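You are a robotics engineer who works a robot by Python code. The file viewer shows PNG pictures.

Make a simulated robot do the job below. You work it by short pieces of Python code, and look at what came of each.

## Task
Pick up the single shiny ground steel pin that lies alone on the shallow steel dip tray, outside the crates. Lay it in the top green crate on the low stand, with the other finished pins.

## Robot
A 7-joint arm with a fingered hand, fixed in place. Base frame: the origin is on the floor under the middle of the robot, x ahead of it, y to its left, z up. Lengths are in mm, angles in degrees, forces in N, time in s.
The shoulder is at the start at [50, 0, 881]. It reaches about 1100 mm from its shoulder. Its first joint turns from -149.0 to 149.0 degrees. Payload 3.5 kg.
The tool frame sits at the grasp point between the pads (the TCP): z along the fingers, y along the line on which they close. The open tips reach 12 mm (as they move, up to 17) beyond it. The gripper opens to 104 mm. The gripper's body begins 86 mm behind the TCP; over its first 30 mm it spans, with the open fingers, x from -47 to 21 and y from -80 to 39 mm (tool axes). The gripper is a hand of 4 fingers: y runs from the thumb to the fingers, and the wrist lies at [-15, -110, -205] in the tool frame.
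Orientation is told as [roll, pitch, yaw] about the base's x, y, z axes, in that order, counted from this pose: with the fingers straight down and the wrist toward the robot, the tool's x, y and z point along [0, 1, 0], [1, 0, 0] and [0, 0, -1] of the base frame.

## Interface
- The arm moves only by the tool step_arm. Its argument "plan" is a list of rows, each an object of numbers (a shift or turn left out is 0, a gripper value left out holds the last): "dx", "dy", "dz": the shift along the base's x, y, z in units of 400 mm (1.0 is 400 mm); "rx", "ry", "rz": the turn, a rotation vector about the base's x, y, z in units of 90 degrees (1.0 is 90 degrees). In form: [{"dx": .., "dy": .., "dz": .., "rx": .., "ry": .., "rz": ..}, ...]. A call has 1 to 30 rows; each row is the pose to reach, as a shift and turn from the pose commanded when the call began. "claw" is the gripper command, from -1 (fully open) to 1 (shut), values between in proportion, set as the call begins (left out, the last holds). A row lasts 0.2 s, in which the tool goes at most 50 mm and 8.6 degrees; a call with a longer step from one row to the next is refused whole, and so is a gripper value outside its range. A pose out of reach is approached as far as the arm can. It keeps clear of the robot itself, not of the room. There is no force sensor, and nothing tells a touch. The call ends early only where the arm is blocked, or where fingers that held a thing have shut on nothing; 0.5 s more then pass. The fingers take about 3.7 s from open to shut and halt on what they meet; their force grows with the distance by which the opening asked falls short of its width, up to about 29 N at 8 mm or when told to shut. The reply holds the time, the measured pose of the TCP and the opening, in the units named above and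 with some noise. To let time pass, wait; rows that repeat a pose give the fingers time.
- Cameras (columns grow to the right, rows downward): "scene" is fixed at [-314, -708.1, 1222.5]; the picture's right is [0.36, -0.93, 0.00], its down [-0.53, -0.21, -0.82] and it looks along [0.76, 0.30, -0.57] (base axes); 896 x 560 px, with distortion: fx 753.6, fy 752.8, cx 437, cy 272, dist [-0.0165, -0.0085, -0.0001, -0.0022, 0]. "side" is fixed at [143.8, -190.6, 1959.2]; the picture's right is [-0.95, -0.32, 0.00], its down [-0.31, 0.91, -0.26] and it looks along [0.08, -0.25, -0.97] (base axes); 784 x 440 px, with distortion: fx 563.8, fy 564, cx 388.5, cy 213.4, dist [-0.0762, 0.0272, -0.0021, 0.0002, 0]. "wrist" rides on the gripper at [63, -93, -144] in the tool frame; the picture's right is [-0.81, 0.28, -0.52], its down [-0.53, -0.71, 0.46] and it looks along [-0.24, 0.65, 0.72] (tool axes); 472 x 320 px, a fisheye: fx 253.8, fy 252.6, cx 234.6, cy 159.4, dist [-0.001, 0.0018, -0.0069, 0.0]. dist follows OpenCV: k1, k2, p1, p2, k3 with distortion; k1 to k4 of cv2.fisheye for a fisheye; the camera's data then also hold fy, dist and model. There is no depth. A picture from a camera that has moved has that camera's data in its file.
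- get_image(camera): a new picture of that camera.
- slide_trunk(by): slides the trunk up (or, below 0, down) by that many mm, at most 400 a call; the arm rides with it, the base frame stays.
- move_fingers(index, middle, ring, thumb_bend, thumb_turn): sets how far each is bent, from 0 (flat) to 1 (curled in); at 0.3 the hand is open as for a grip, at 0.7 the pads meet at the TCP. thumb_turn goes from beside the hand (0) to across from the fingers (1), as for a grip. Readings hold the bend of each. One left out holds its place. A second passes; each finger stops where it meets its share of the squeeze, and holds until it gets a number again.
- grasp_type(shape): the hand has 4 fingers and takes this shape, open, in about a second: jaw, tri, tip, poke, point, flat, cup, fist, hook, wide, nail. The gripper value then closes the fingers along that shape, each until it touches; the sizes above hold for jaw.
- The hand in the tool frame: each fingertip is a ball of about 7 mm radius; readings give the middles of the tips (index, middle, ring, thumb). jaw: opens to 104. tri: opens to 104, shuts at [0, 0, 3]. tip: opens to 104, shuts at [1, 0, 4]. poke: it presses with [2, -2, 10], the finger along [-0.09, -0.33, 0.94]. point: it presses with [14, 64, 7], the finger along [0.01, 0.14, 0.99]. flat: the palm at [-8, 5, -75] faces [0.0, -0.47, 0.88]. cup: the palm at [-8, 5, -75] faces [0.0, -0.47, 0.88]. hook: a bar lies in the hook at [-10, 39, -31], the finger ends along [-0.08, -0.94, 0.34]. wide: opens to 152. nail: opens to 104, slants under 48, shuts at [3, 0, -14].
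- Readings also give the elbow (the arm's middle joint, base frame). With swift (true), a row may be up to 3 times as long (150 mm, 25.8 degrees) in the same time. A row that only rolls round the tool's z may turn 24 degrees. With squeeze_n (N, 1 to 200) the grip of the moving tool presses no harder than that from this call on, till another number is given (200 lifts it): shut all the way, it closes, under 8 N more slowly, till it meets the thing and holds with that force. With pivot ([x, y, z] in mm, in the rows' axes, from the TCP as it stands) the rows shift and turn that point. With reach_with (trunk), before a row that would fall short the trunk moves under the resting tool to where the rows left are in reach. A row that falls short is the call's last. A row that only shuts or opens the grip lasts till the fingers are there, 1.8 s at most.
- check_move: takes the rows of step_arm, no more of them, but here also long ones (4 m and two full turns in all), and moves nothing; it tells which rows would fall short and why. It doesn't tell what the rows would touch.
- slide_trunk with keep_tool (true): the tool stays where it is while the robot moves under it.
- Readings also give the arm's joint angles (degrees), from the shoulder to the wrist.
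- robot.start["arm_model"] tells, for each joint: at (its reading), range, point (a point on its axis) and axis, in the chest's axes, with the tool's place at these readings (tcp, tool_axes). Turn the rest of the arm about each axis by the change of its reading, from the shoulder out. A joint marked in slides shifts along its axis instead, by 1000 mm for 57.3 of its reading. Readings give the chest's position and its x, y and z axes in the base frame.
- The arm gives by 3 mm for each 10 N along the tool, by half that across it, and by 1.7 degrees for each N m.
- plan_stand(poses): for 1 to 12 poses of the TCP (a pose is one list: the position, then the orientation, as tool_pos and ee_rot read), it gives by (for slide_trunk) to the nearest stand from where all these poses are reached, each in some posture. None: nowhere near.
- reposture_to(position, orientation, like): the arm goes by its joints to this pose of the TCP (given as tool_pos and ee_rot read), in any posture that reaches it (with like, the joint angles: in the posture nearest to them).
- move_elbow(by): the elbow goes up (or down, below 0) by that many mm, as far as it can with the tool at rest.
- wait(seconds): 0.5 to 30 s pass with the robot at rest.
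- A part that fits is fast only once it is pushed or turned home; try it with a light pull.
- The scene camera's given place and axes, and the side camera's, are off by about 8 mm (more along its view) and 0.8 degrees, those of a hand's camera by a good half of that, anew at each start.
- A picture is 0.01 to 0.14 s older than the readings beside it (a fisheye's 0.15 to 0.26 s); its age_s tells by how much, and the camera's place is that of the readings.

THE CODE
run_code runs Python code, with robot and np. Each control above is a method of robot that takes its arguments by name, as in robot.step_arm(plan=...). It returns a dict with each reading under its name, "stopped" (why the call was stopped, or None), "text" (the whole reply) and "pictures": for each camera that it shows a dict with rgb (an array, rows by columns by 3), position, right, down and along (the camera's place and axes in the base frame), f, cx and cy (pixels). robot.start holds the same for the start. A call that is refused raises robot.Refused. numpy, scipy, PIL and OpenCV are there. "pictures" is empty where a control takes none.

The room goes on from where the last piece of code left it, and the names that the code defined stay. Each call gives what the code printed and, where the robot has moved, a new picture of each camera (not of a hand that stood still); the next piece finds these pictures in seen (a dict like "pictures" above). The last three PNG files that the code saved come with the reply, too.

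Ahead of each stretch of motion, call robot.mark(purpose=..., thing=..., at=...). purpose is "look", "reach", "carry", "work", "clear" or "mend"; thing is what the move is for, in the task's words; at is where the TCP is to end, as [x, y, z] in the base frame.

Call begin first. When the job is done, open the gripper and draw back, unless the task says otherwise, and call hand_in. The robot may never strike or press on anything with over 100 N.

Request:
begin()

```text
The code runs in /workdir/runs/start0.
time_s: 0.0
tool_pos: [597.0, -264.9, 839.1]
ee_rot: [0.0, 0.0, 0.0]
opening: 103.7
shape: jaw
bend: [0.3, 0.3, 0.3, 0.3, 0.97]
fingertips: [[5.6, 58.5, 2.7], [-11.1, 58.9, 3.3], [-26.8, 59.3, -0.2], [-0.3, -59.5, 1.4]]
joint angles: [32.8, 107.5, 4.1, 4.1, 19.6, -76.0, -32.2]
elbow: [405.9, -228.3, 1015.1]
trunk travel left (down, up): [-366.0, 344.0]
chest position: [-0.2, 0.1, 880.3]
chest axes: [[1.0, 0.0002, 0.0005], [-0.0002, 1.0, 0.0], [-0.0005, 0.0, 1.0]]
at 0 s; pictures: scene, wrist, side
```

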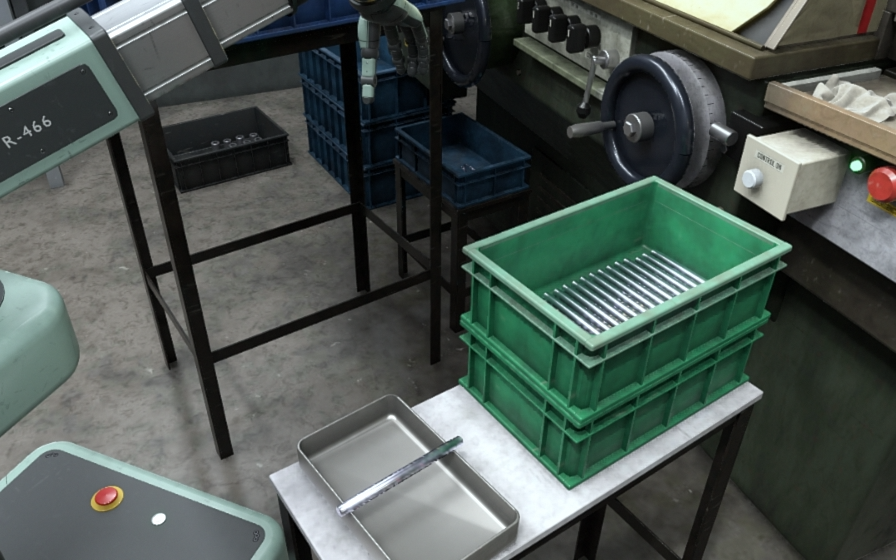

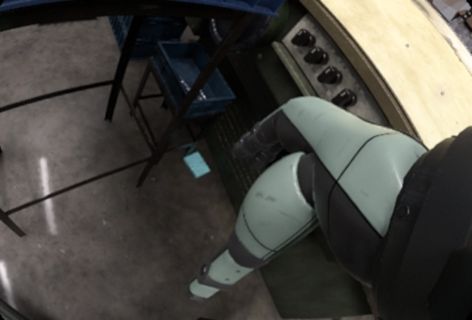

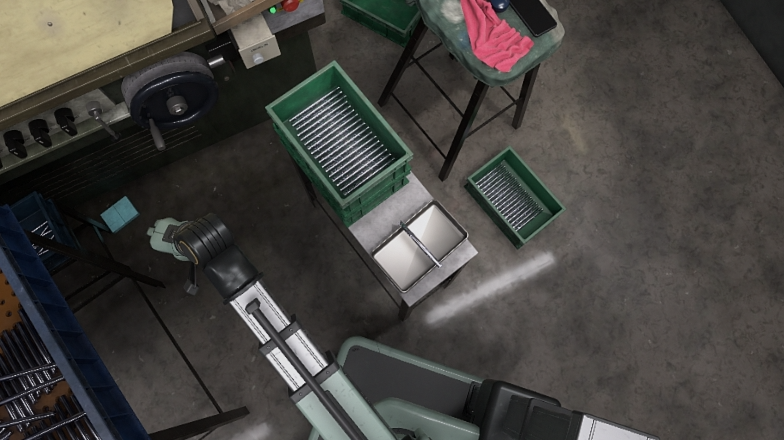

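```python
import cv2, json
from PIL import Image
S=robot.start
print({k:v for k,v in S.items() if k not in('pictures','text')})
P=S['pictures']
for c in P:
    print(c,{k:v for k,v in P[c].items() if k!='rgb'})
def crop(p,box,s,name):
    im=Image.fromarray(np.asarray(p['rgb']).astype(np.uint8)).crop(box)
    im=im.resize((im.width*s,im.height*s),Image.BICUBIC); im.save(name)
crop(P['scene'],(280,380,540,560),4,'a.png')
crop(P['side'],(350,180,490,320),7,'b.png')
crop(P['side'],(255,50,425,230),6,'c.png')
```

```text
{'stopped': None, 'time_s': 0.0, 'tool_pos': [597.0, -264.9, 839.1], 'ee_rot': [0.0, 0.0, 0.0], 'opening': 103.7, 'shape': 'jaw', 'bend': [0.3, 0.3, 0.3, 0.3, 0.97], 'fingertips': [[5.6, 58.5, 2.7], [-11.1, 58.9, 3.3], [-26.8, 59.3, -0.2], [-0.3, -59.5, 1.4]], 'joint angles': [32.8, 107.5, 4.1, 4.1, 19.6, -76.0, -32.2], 'elbow': [405.9, -228.3, 1015.1], 'trunk travel left (down, up)': [-366.0, 344.0], 'chest position': [-0.2, 0.1, 880.3], 'chest axes': [[1.0, 0.0002, 0.0005], [-0.0002, 1.0, 0.0], [-0.0005, 0.0, 1.0]], 'arm_model': {'at': [32.79, 107.48, 4.13, 4.13, 19.63, -75.96, -32.17], 'range': [[-147.0, 147.0], [38.0, 138.0], [0.0, 14.0], [0.0, 14.0], [-164.0, 164.0], [-115.0, 115.0], [-172.0, 172.0]], 'point': [[50.4, 0.0, -129.4], [50.4, 0.0, 0.6], [332.8, -181.8, 106.2], [406.6, -229.4, 133.8], [406.6, -229.4, 133.8], [486.8, -281.0, 163.8], [525.9, -281.0, 111.9]], 'axis': [[-0.0005, 0.0, -1.0], [-0.5415, -0.8407, 0.0003], [0.802, -0.5165, 0.3], [0.802, -0.5165, 0.3], [0.802, -0.5165, 0.3], [-0.4254, -0.8465, -0.3202], [0.6014, 0.0, -0.7989]], 'slides': [False, False, True, True, False, False, False], 'tcp': [597.2, -266.0, -41.5], 'tool_axes': [[-0.0001, 1.0, 0.0], [1.0, 0.0001, -0.0005], [-0.0005, 0.0, -1.0]]}}
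scene {'position': array([-314. , -708.1, 1222.5]), 'right': array([ 0.3646, -0.9312,  0.    ]), 'down': array([-0.533 , -0.2087, -0.82  ]), 'along': array([ 0.7635,  0.2989, -0.5724]), 'f': 753.6, 'cx': 437.0, 'cy': 272.0, 'fy': 752.8, 'dist': array([-0.0165, -0.0085, -0.0001, -0.0022,  0.    ]), 'model': 'radial', 'age_s': 0.078}
wrist {'position': array([ 505.1, -202.1,  983.1]), 'right': array([ 0.2762, -0.8093,  0.5183]), 'down': array([-0.7127, -0.5343, -0.4545]), 'along': array([ 0.6447, -0.244 , -0.7244]), 'f': 253.8, 'cx': 234.6, 'cy': 159.4, 'fy': 252.6, 'dist': array([-0.001 ,  0.0018, -0.0069,  0.    ]), 'model': 'fisheye', 'age_s': 0.253}
side {'position': array([ 143.8, -190.6, 1959.2]), 'right': array([-0.9475, -0.3197,  0.    ]), 'down': array([-0.3087,  0.9148, -0.2603]), 'along': array([ 0.0832, -0.2467, -0.9655]), 'f': 563.8, 'cx': 388.5, 'cy': 213.4, 'fy': 564.0, 'dist': array([-0.0762,  0.0272, -0.0021,  0.0002,  0.    ]), 'model': 'radial', 'age_s': 0.1}
at 0 s; pictures: a.png, b.png, c.png
```

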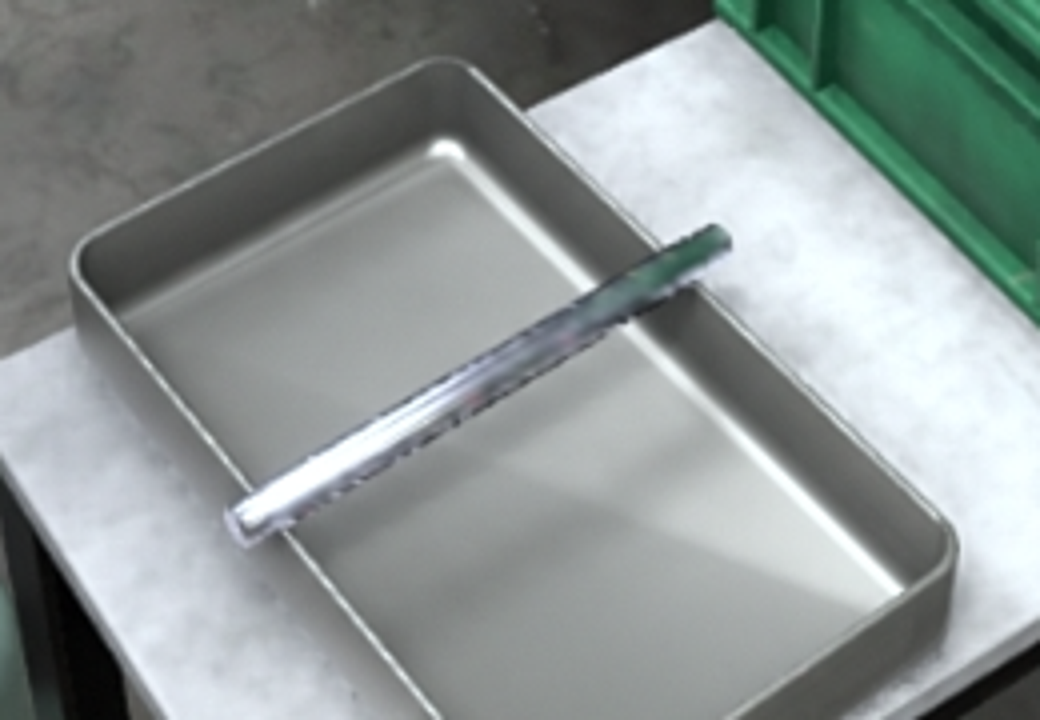

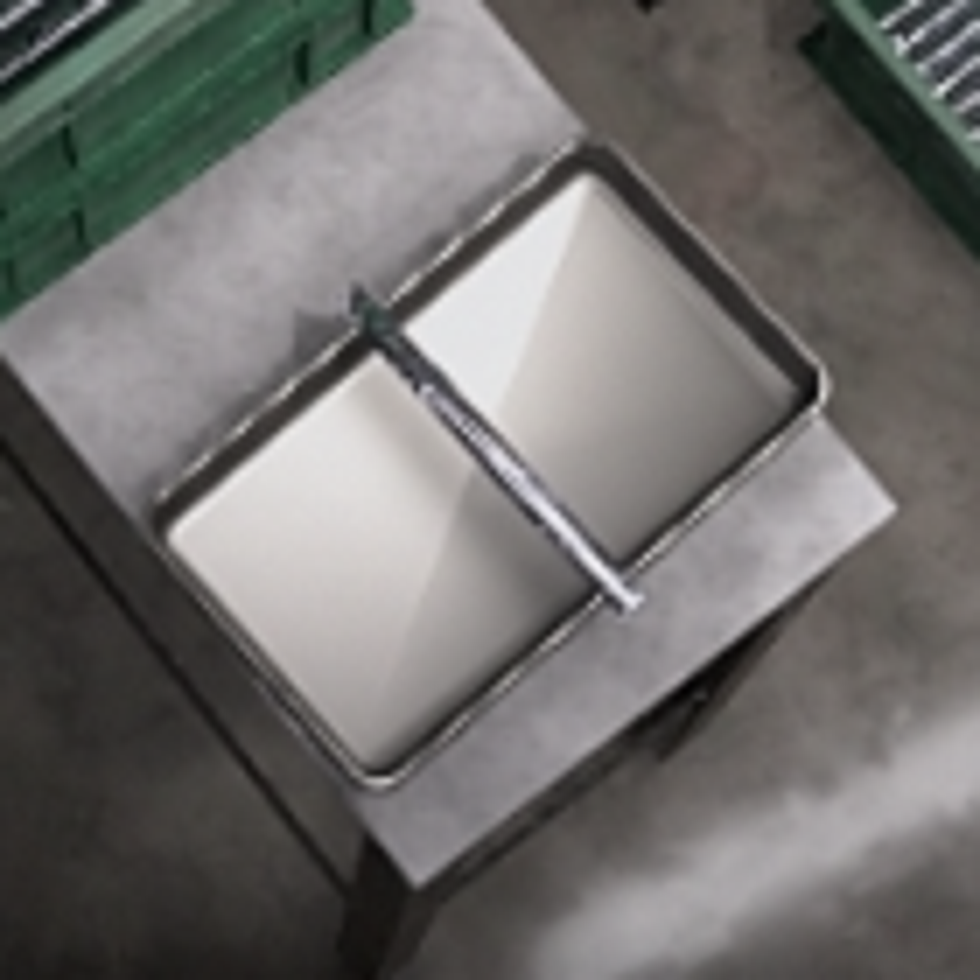

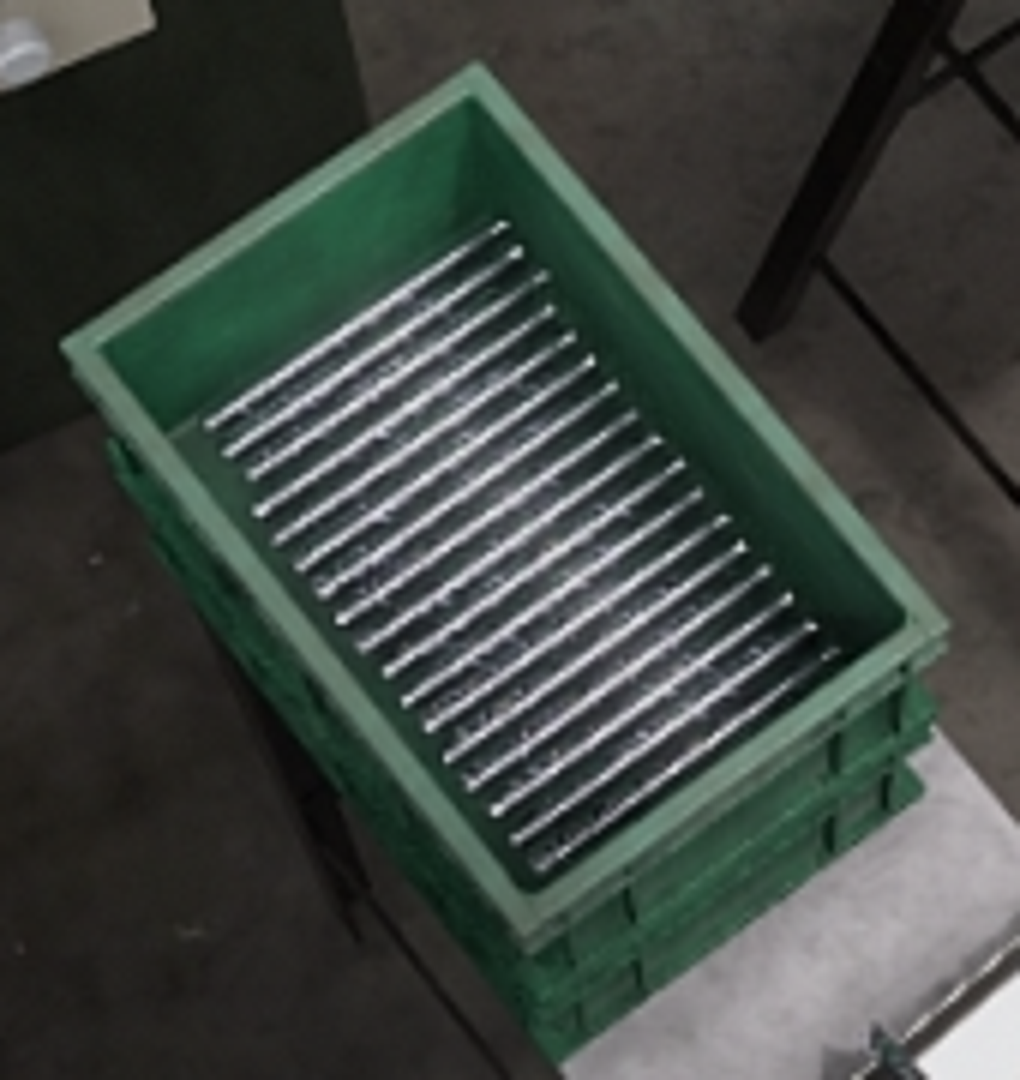

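```python
def KD(p): return np.array([[p['f'],0,p['cx']],[0,p['fy'],p['cy']],[0,0,1.]]),np.array(p['dist'],float)
def Rc(p): return np.array([p['right'],p['down'],p['along']],float)
def ray(p,uv):
    K,D=KD(p); a=np.array([[uv]],float)
    n=(cv2.fisheye.undistortPoints(a,K,D) if p['model']=='fisheye' else cv2.undistortPoints(a,K,D))[0,0]
    d=Rc(p).T@np.array([n[0],n[1],1]); return np.array(p['position'],float),d/np.linalg.norm(d)
def proj(p,X):
    K,D=KD(p); X=np.atleast_2d(np.array(X,float)); c=(X-p['position'])@Rc(p).T
    f=cv2.fisheye.projectPoints if p['model']=='fisheye' else cv2.projectPoints
    return f(c.reshape(-1,1,3),np.zeros(3),np.zeros(3),K,D)[0].reshape(-1,2)
def tri(*obs):
    A=np.zeros((3,3));b=np.zeros(3);rs=[ray(p,uv) for p,uv in obs]
    for o,d in rs:
        M=np.eye(3)-np.outer(d,d);A+=M;b+=M@o
    X=np.linalg.solve(A,b)
    return X,[round(float(np.linalg.norm(np.cross(X-o,d))),1) for o,d in rs]
def onz(p,uv,z):
    o,d=ray(p,uv); return o+d*(z-o[2])/d[2]
np.set_printoptions(precision=1,suppress=True)
sc,sd=P['scene'],P['side']
A=lambda x,y:(280+x/4-.5,380+y/4-.5)
B=lambda x,y:(350+x/7-.5,180+y/7-.5)
C=lambda x,y:(255+x/6-.5,50+y/6-.5)
pairs={'pin near':(A(238,527),B(634,604)),'pin far':(A(724,238),B(355,296)),
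'table near left':((270,475),B(418,888)),
'crate NL':((462,248),C(527,932)),'crate NR':((592,346),C(948,625)),'crate FR':((792,246),C(478,62)),'crate FL':((655,177),C(62,345)),
'trayNL':(A(73,262),B(375,787)),'trayFL':(A(448,58),B(155,518)),'trayFR':(A(955,545),B(592,140))}
for k,(a,b) in pairs.items(): print(k,*tri((sc,a),(sd,b)))
crop(sc,(450,160,810,500),3,'a.png')
crop(sc,(320,0,460,120),7,'b.png')
crop(sd,(130,190,270,320),7,'c.png')
```

```text
pin near [  96.2 -448.5  602.4] [4.9, 4.9]
pin far [ 225.8 -525.3  602.9] [0.8, 0.8]
table near left [ 137.5 -336.6  561.3] [3.6, 3.6]
crate NL [ 348.3 -480.   766.9] [1.4, 1.4]
crate NR [ 240.4 -647.   761.7] [0.3, 0.3]
crate FR [ 492.7 -819.4  760.8] [4.0, 4.0]
crate FL [ 603.8 -651.2  761.4] [3.5, 3.5]
trayNL [ 162.5 -361.3  594. ] [3.7, 3.7]
trayFL [ 266.1 -426.2  600. ] [2.4, 2.4]
trayFR [ 163.3 -610.9  588.7] [1.6, 1.6]
at 0 s; pictures: a.png, b.png, c.png
```

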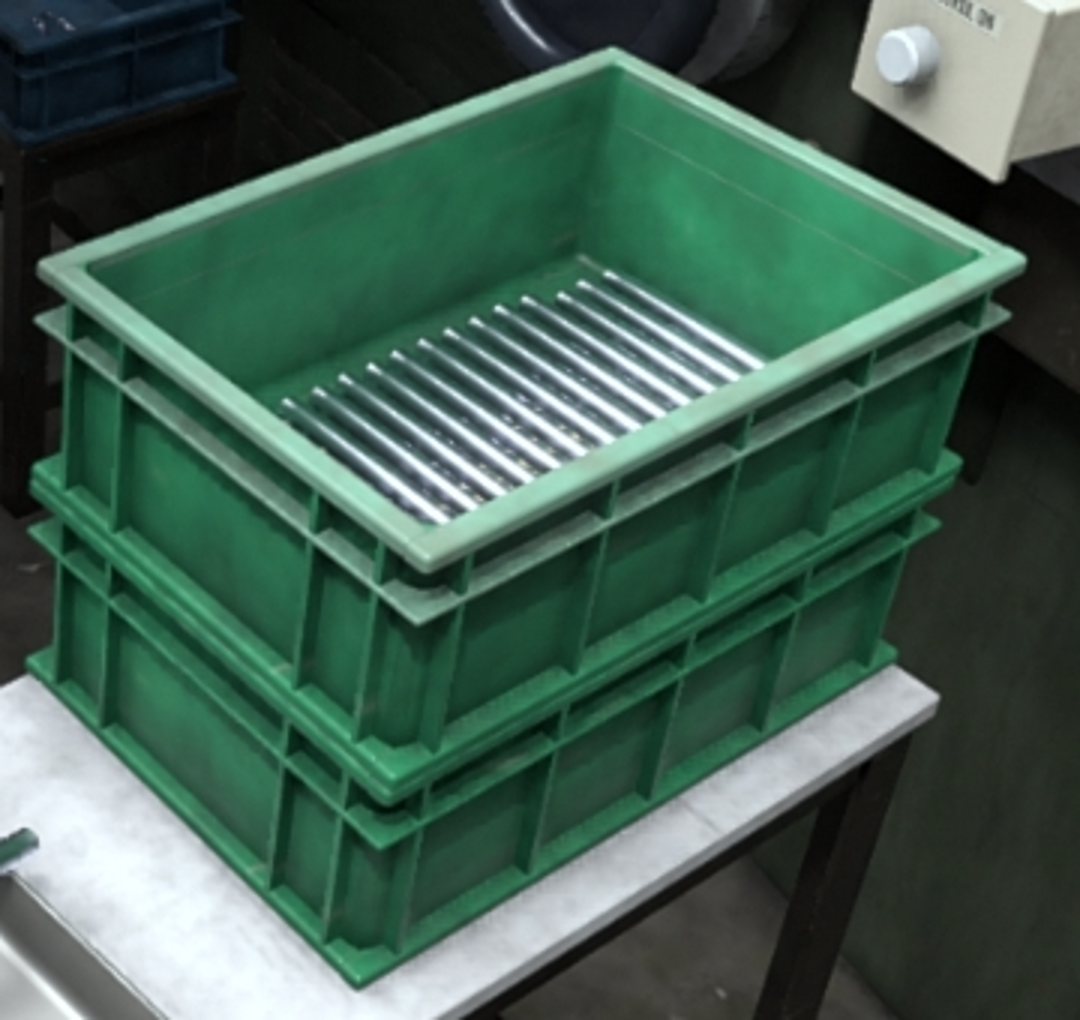

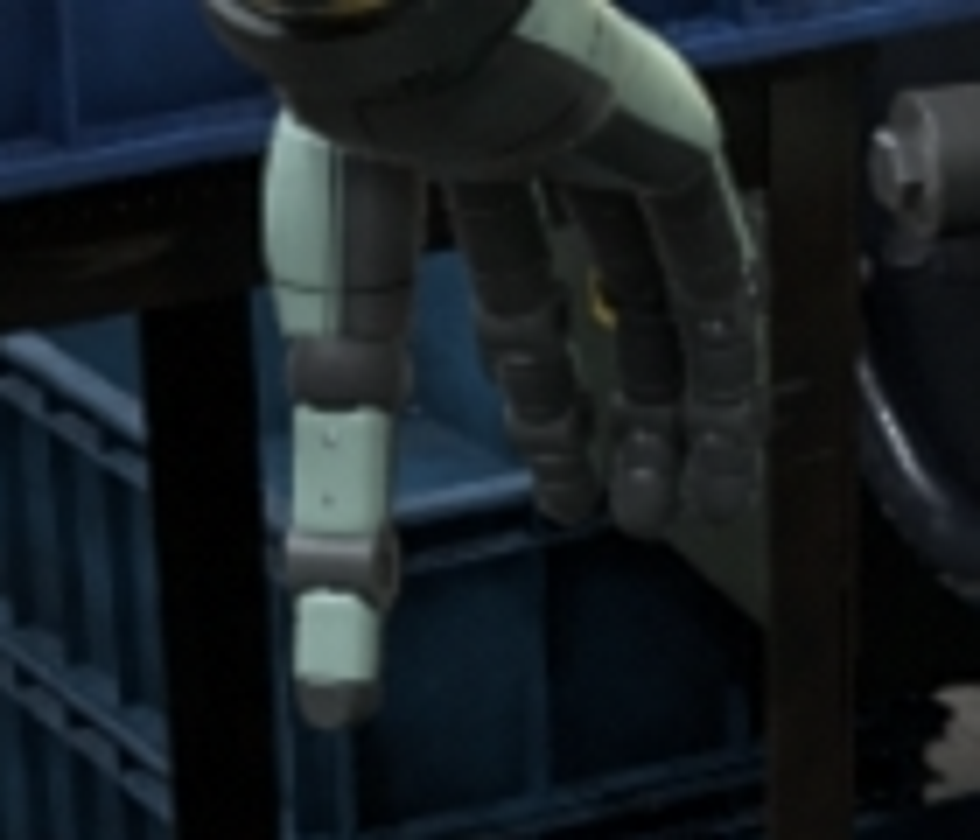

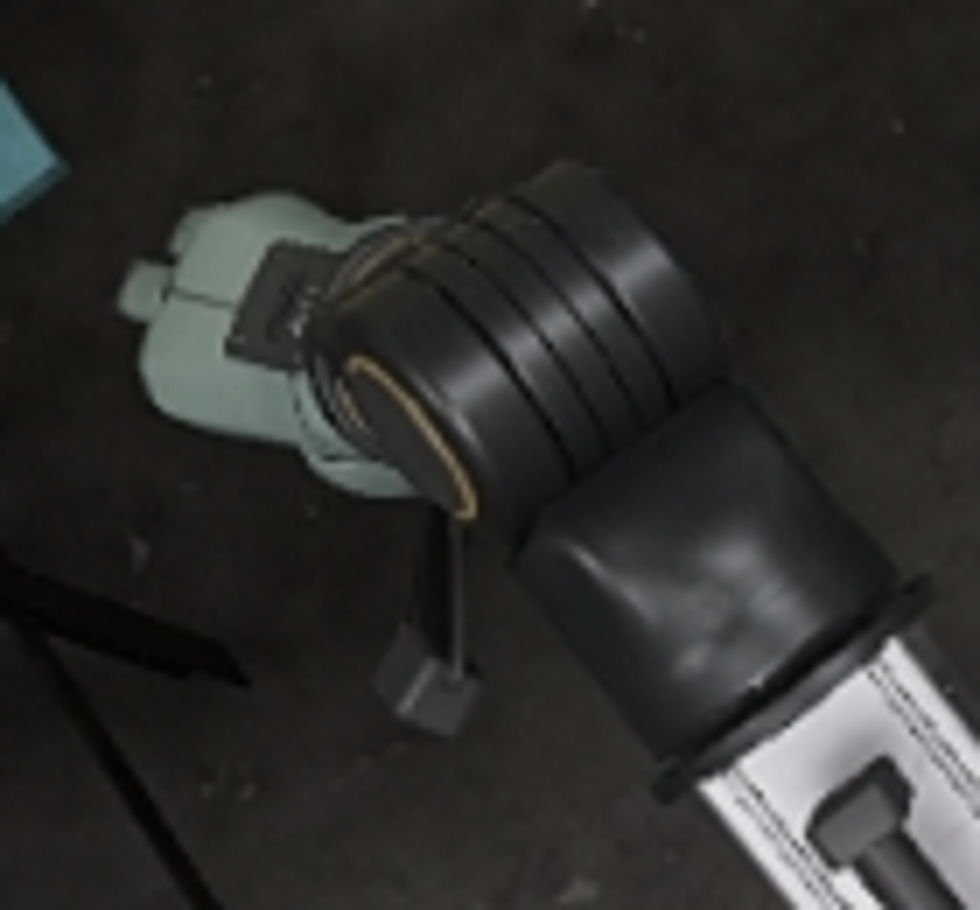

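```python
from scipy.spatial.transform import Rotation as Rot
R0=np.array([[0,1,0],[1,0,0],[0,0,-1.]]).T
def Rt(rpy): return Rot.from_euler('xyz',rpy,degrees=True).as_matrix()@R0
def tips(r): return np.array(r['tool_pos'])+np.array(r['fingertips'])@Rt(r['ee_rot']).T
def avg(cam,n=6):
    rs=[robot.get_image(camera=cam) for _ in range(n)]
    ps=[r['pictures'][cam] for r in rs]
    p=dict(ps[-1]); p['rgb']=np.mean([np.asarray(q['rgb'],float) for q in ps],0).round().astype(np.uint8)
    for k in('position','right','down','along'): p[k]=np.mean([q[k] for q in ps],0)
    return p
sc0,sd0,wr0=avg('scene'),avg('side'),avg('wrist')
T=tips(S)
print('scene',(proj(sc0,T)-[320,0]+.5)*7)
print('side',(proj(sd0,T)-[130,190]+.5)*7, (proj(sd0,wr0['position'])-[130,190]+.5)*7)
print('wrist',proj(wr0,T))
D=lambda x,y:(450+x/3-.5,160+y/3-.5)
for a,b in [((608,274),(208,425)),((583,285),(228,455)),((561,296),(250,476)),((526,299),(258,514)),((500,310),(277,542)),((373,369),(362,648)),((288,403),(429,728))]:
    print(*tri((sc,D(*a)),(sd,C(*b))))
crop(sc0,(325,425,475,525),7,'a.png')
crop(wr0,(0,0,472,320),2,'b.png')
print(robot.plan_stand(poses=[[161,-487,602,0,0,-120.6],[161,-487,690,0,0,-120.6],[161,-487,820,0,0,-120.6],[421,-649,820,0,0,-34],[421,-649,690,0,0,-34]])['text'])
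```

```text
scene [[511.6 495.4]
 [586.2 508. ]
 [656.6 500.7]
 [285.6 695.6]]
side [[235.6 409.5]
 [258.2 356.9]
 [274.1 304.6]
 [607.6 519.2]] [[457.5 694.8]]
wrist [[248.4 147.8]
 [263.2 158.2]
 [279.3 165.5]
 [209.5 284.4]]
[ 565.2 -668.5  674.4] [2.1, 2.1]
[ 552.7 -659.1  673.8] [2.4, 2.4]
[ 540.1 -652.2  674.5] [1.6, 1.6]
[ 531.  -637.9  674.9] [2.2, 2.2]
[ 519.3 -629.   674.3] [2.1, 2.1]
[ 467.9 -591.8  670.3] [4.5, 4.5]
[ 428.7 -566.3  673.2] [5.8, 5.8]
by: 0.0
at 0 s; pictures: scene, wrist, side, a.png, b.png
```

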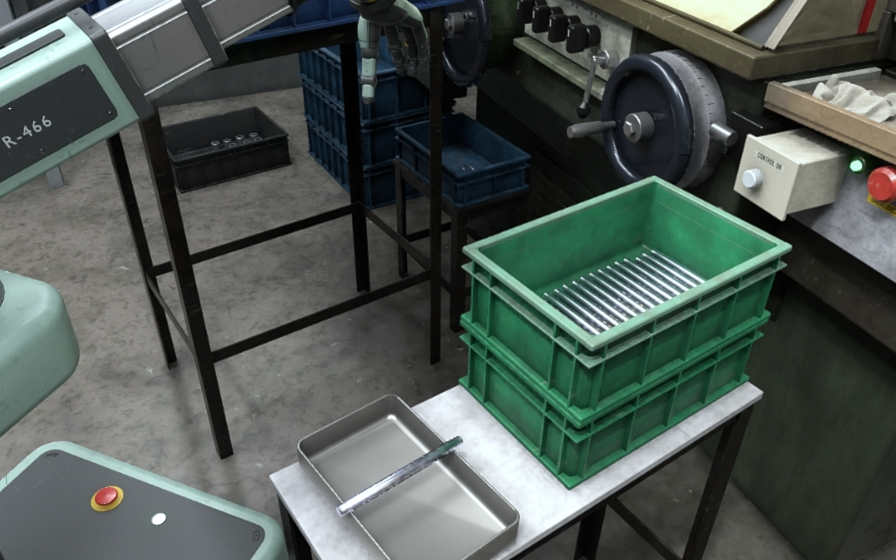

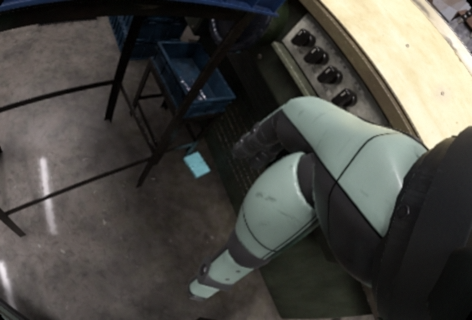

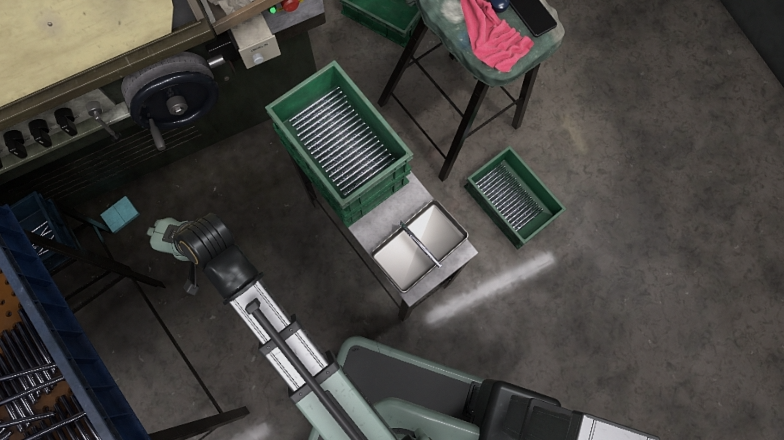

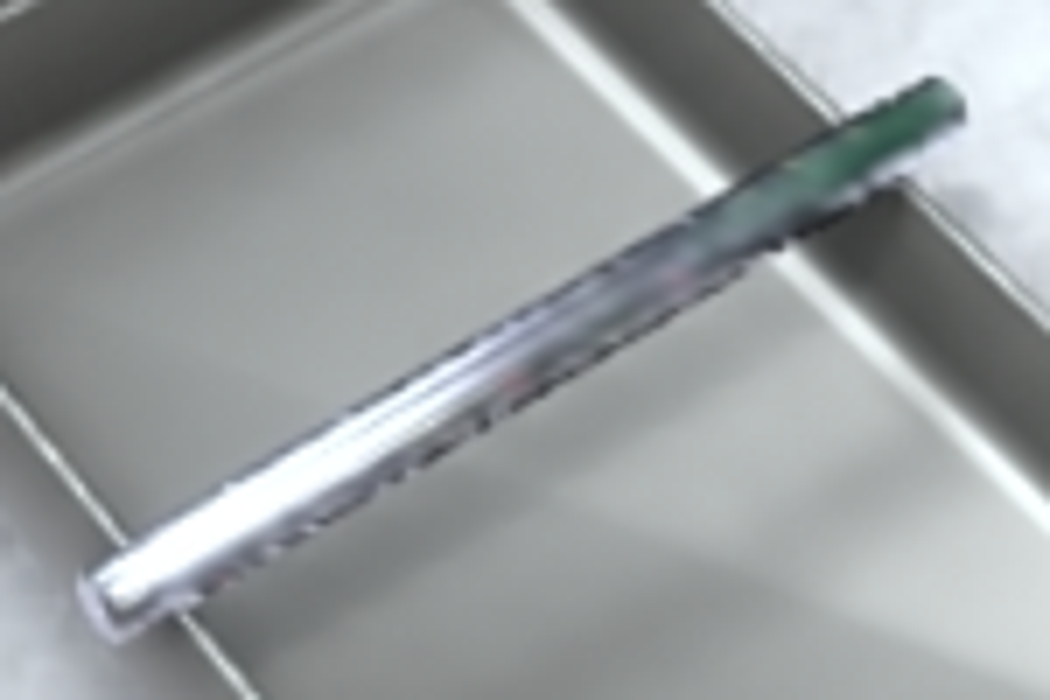

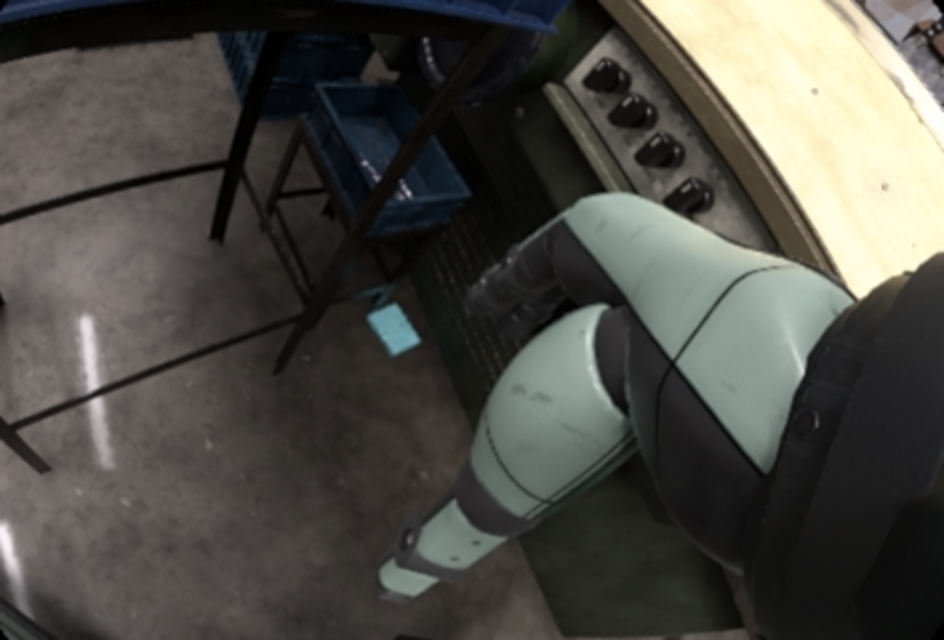

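```python
cmd_p=np.array([597.0,-265.0,839.0]); cmd_yaw=0.0
def bez(ctrl,t):
    c=[np.array(x,float) for x in ctrl]
    while len(c)>1: c=[a*(1-t)+b*t for a,b in zip(c[:-1],c[1:])]
    return c[0]
def ease(n,a=3):
    v=np.array([min(1,(i+.7)/a,(n-i-.3)/a) for i in range(n)]); return np.cumsum(v)/v.sum()
def rows(ps,yaws):
    return [dict(dx=float((p[0]-cmd_p[0])/400),dy=float((p[1]-cmd_p[1])/400),dz=float((p[2]-cmd_p[2])/400),rz=float((y-cmd_yaw)/90)) for p,y in zip(ps,yaws)]
def arc(ctrl,ss):
    tt=np.linspace(0,1,400); q=np.array([bez(ctrl,t) for t in tt]); L=np.r_[0,np.cumsum(np.linalg.norm(np.diff(q,axis=0),axis=1))]
    return np.array([bez(ctrl,np.interp(s*L[-1],L,tt)) for s in ss])
pre=np.array([165,-479,655.]); gy=-120.6
ss=ease(19)
ps=arc([cmd_p,[400,-400,860],[165,-479,880],pre],ss); yaws=gy*ss
print(np.c_[ps,yaws], np.linalg.norm(np.diff(ps,axis=0),axis=1).max())
plan=rows(ps,yaws)
print(robot.check_move(plan=plan)['text'])
```

```text
[[ 590.  -269.7  839.7   -1.7]
 [ 573.  -281.1  841.5   -5.9]
 [ 545.5 -298.6  844.2  -12.5]
 [ 514.6 -317.3  846.9  -19.9]
 [ 483.2 -335.3  849.1  -27.2]
 [ 451.4 -352.7  850.6  -34.6]
 [ 419.2 -369.5  851.1  -41.9]
 [ 386.8 -385.7  850.2  -49.3]
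 [ 354.1 -401.3  847.5  -56.6]
 [ 321.4 -416.3  842.4  -64. ]
 [ 289.1 -430.5  834.2  -71.3]
 [ 257.7 -443.6  821.8  -78.7]
 [ 228.5 -455.4  803.9  -86. ]
 [ 203.3 -465.1  779.8  -93.4]
 [ 184.1 -472.2  749.9 -100.7]
 [ 171.9 -476.6  716.1 -108.1]
 [ 166.4 -478.5  684.  -114.7]
 [ 165.1 -479.   663.5 -118.9]
 [ 165.  -479.   655.  -120.6]] 36.28333187421551
would fall short: row 13, 14, 15, 16, 17, 18, 19 (row 13: joint 3, 4 at its end (1 is at the shoulder); short by 24.0 mm and 5.0 degrees; another posture of the arm reaches the last pose; with reach_with the robot looks for a place from which the rows are in reach)
fingertips at the last pose, as now bent (base frame): [[140.0, -533.0, 652.0], [125.0, -525.0, 651.0], [111.0, -517.0, 655.0], [195.0, -429.0, 653.0]]
at 0 s; pictures: scene, wrist, side
```

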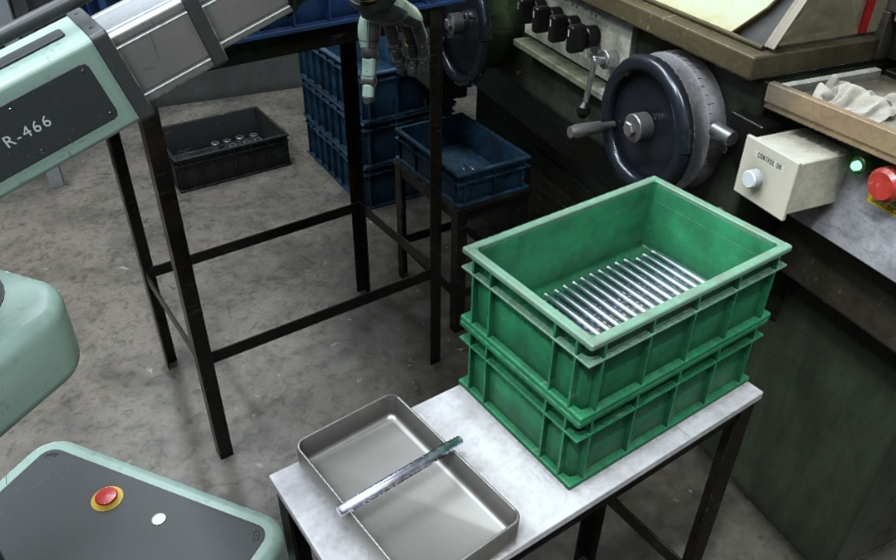

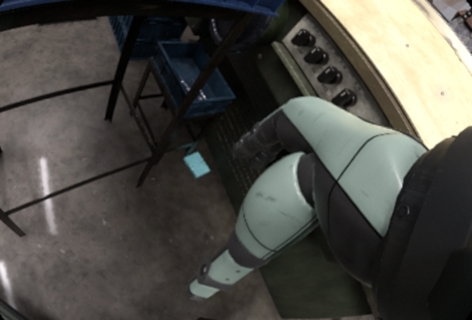

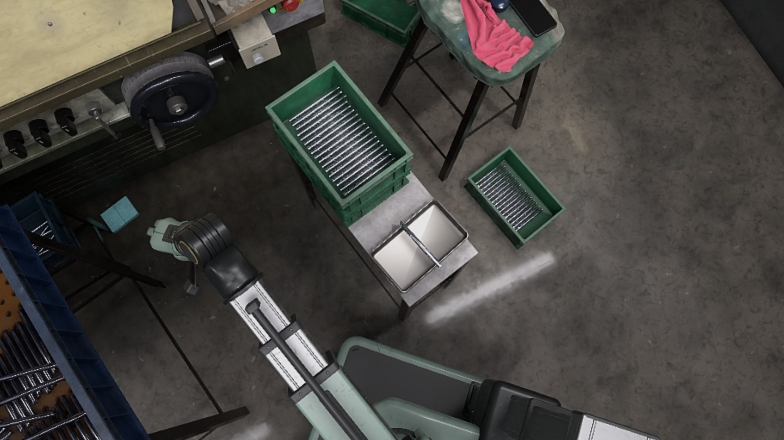

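```python
from scipy.optimize import least_squares
M=S['arm_model']; chest=np.array(S['chest position'])
def fk(q):
    R=np.eye(3);t=np.zeros(3)
    for i in range(7):
        a=np.array(M['axis'][i]);a=a/np.linalg.norm(a);p=np.array(M['point'][i]);d=np.radians(q[i]-M['at'][i])
        if M['slides'][i]: Ri=np.eye(3);ti=a*d*1000
        else: Ri=Rot.from_rotvec(a*d).as_matrix();ti=p-Ri@p
        t=R@ti+t;R=R@Ri
    return R@np.array(M['tcp'])+t+chest, R@np.array(M['tool_axes']).T
def ik(p,Rg,q0):
    ex=lambda x:np.r_[x[:3],x[2],x[3:]]
    def f(x):
        a,R=fk(ex(x)); return np.r_[a-p,300*Rot.from_matrix(R@Rg.T).as_rotvec()]
    return ex(least_squares(f,np.delete(q0,3)).x)
def iks(ps,yaws,q=None):
    q=np.array(M['at'] if q is None else q);o=[]
    for p,y in zip(ps,yaws):
        q=ik(np.array(p,float),Rt([0,0,y]),q);o.append(q)
    return np.array(o)
print(iks(list(ps)+[[165,-479,602]],list(yaws)+[gy]))
```

```text
[[ 33.3 107.8   4.    4.   19.  -75.8 -30.9]
 [ 34.7 108.4   3.6   3.6  17.4 -75.6 -28.2]
 [ 37.  109.3   3.1   3.1  15.  -75.4 -23.8]
 [ 39.6 110.4   2.6   2.6  12.2 -75.4 -19.1]
 [ 42.3 111.4   2.2   2.2   9.3 -75.5 -14.5]
 [ 45.1 112.3   1.8   1.8   6.5 -75.8 -10. ]
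 [ 48.  113.    1.4   1.4   3.8 -76.2  -5.7]
 [ 51.  113.5   1.1   1.1   1.1 -76.5  -1.6]
 [ 54.  113.7   0.8   0.8  -1.6 -76.7   2.5]
 [ 57.1 113.4   0.6   0.6  -4.2 -76.6   6.5]
 [ 60.2 112.6   0.4   0.4  -6.8 -76.2  10.6]
 [ 63.2 111.1   0.2   0.2  -9.5 -75.3  14.9]
 [ 65.8 108.7   0.    0.  -12.5 -73.8  20. ]
 [ 67.8 105.2  -0.1  -0.1 -15.9 -71.7  26. ]
 [ 68.8 100.9  -0.2  -0.2 -19.8 -69.4  33.7]
 [ 68.9  95.9  -0.1  -0.1 -24.3 -67.5  42.9]
 [ 68.2  91.2   0.    0.  -28.4 -66.6  52.2]
 [ 67.5  88.3   0.2   0.2 -30.8 -66.5  58.4]
 [ 67.2  87.1   0.3   0.3 -31.8 -66.5  60.9]
 [ 67.2  79.8   0.4   0.4 -33.7 -60.3  65.4]]
at 0 s; pictures: none, as the robot has not moved
```

```python
ps=arc([cmd_p,[400,-420,860],[165,-525,890],pre],ss); yaws=gy*ss
Q=iks(ps,yaws)
print(np.c_[ps,yaws,Q[:,2]*2*17.45])
plan=rows(ps,yaws)
print(robot.check_move(plan=plan)['text'])
```

```text
[[ 590.2 -270.3  839.7   -1.7  139.1]
 [ 573.5 -283.1  841.5   -5.9  128.6]
 [ 546.6 -303.   844.3  -12.5  113.1]
 [ 516.3 -324.4  847.3  -19.9   97.7]
 [ 485.5 -345.2  849.8  -27.2   84.1]
 [ 454.2 -365.4  851.8  -34.6   72.4]
 [ 422.5 -384.9  852.9  -41.9   62.4]
 [ 390.4 -403.6  852.7  -49.3   53.9]
 [ 357.8 -421.6  850.8  -56.6   46.9]
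 [ 324.9 -438.7  846.6  -64.    40.8]
 [ 292.1 -454.4  839.1  -71.3   35.3]
 [ 259.7 -468.4  827.1  -78.7   29.9]
 [ 229.3 -479.7  809.   -86.    23.9]
 [ 203.1 -487.2  783.8  -93.4   17.2]
 [ 183.6 -489.9  752.3 -100.7   10.7]
 [ 171.6 -488.3  717.1 -108.1    6.5]
 [ 166.3 -484.2  684.3 -114.7    6. ]
 [ 165.1 -480.6  663.5 -118.9    7.7]
 [ 165.  -479.   655.  -120.6    8.8]]
every row is in reach
fingertips at the last pose, as now bent (base frame): [[140.0, -533.0, 652.0], [125.0, -525.0, 651.0], [111.0, -517.0, 655.0], [195.0, -429.0, 653.0]]
at 0 s; pictures: scene, wrist, side
```

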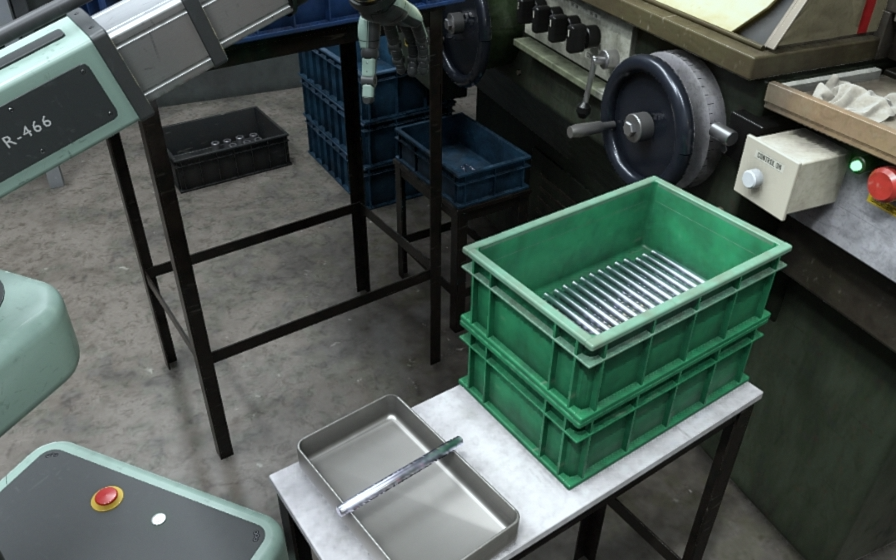

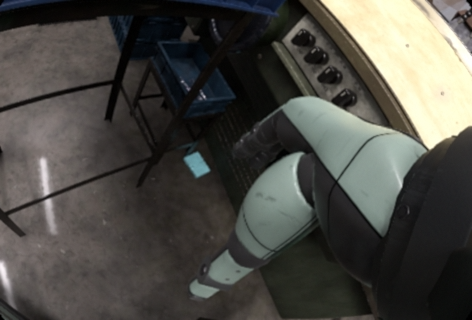

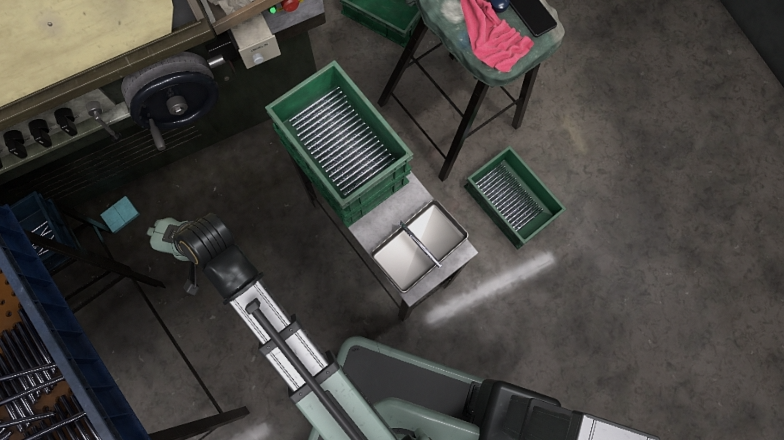

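```python
robot.mark(purpose='reach',thing='ground steel pin on the dip tray',at=[165,-479,602])
r=robot.step_arm(plan=plan,claw=0.05)
cmd_p=ps[-1].copy();cmd_yaw=yaws[-1]
print(r['text']); r1=r
sc1,sd1,wr1=avg('scene'),avg('side'),avg('wrist')
T=tips(r);print(T)
print('scene',(proj(sc1,T)-[310,370]+.5)*6)
print('wrist',(proj(wr1,T)+.5)*3)
print('side',(proj(sd1,T)-[350,180]+.5)*7,(proj(sd1,wr1['position'])-[350,180]+.5)*7)
crop(sc1,(310,370,490,530),6,'a.png');crop(wr1,(0,0,472,320),3,'b.png');crop(sd1,(350,180,490,320),7,'c.png')
```

```text
time_s: 4.8
tool_pos: [163.4, -480.5, 654.2]
ee_rot: [0.2, 0.1, -120.4]
opening: 49.0
shape: jaw
bend: [0.51, 0.51, 0.51, 0.5, 1.0]
fingertips: [[5.7, 31.6, 3.8], [-11.1, 32.5, 4.3], [-27.6, 33.1, 0.5], [-0.1, -33.5, 2.8]]
joint angles: [67.5, 87.2, 0.3, 0.3, -31.5, -66.1, 60.4]
elbow: [167.1, -284.9, 865.7]
joints allow a turn about the tool's z of: [80.0, 0.0]
trunk travel left (down, up): [-366.0, 344.0]
chest position: [-0.6, -0.1, 880.3]
chest axes: [[1.0, 0.0, 0.0009], [0.0, 1.0, 0.0002], [-0.0009, -0.0002, 1.0]]
[[ 152.3 -510.6  650.4]
 [ 137.4 -502.9  649.8]
 [ 122.8 -495.1  653.5]
 [ 180.3 -451.6  651.5]]
scene [[680.2 505.1]
 [601.3 559.9]
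 [520.1 596.2]
 [425.  289.5]]
wrist [[720.2 517.1]
 [769.4 547.1]
 [824.1 569.8]
 [665.8 745.5]]
side [[549.7 370.2]
 [584.5 405.3]
 [619.4 437.6]
 [417.9 505.5]] [[149.3 381.2]]
at 5 s; pictures: scene, wrist, side, a.png, b.png, c.png
```

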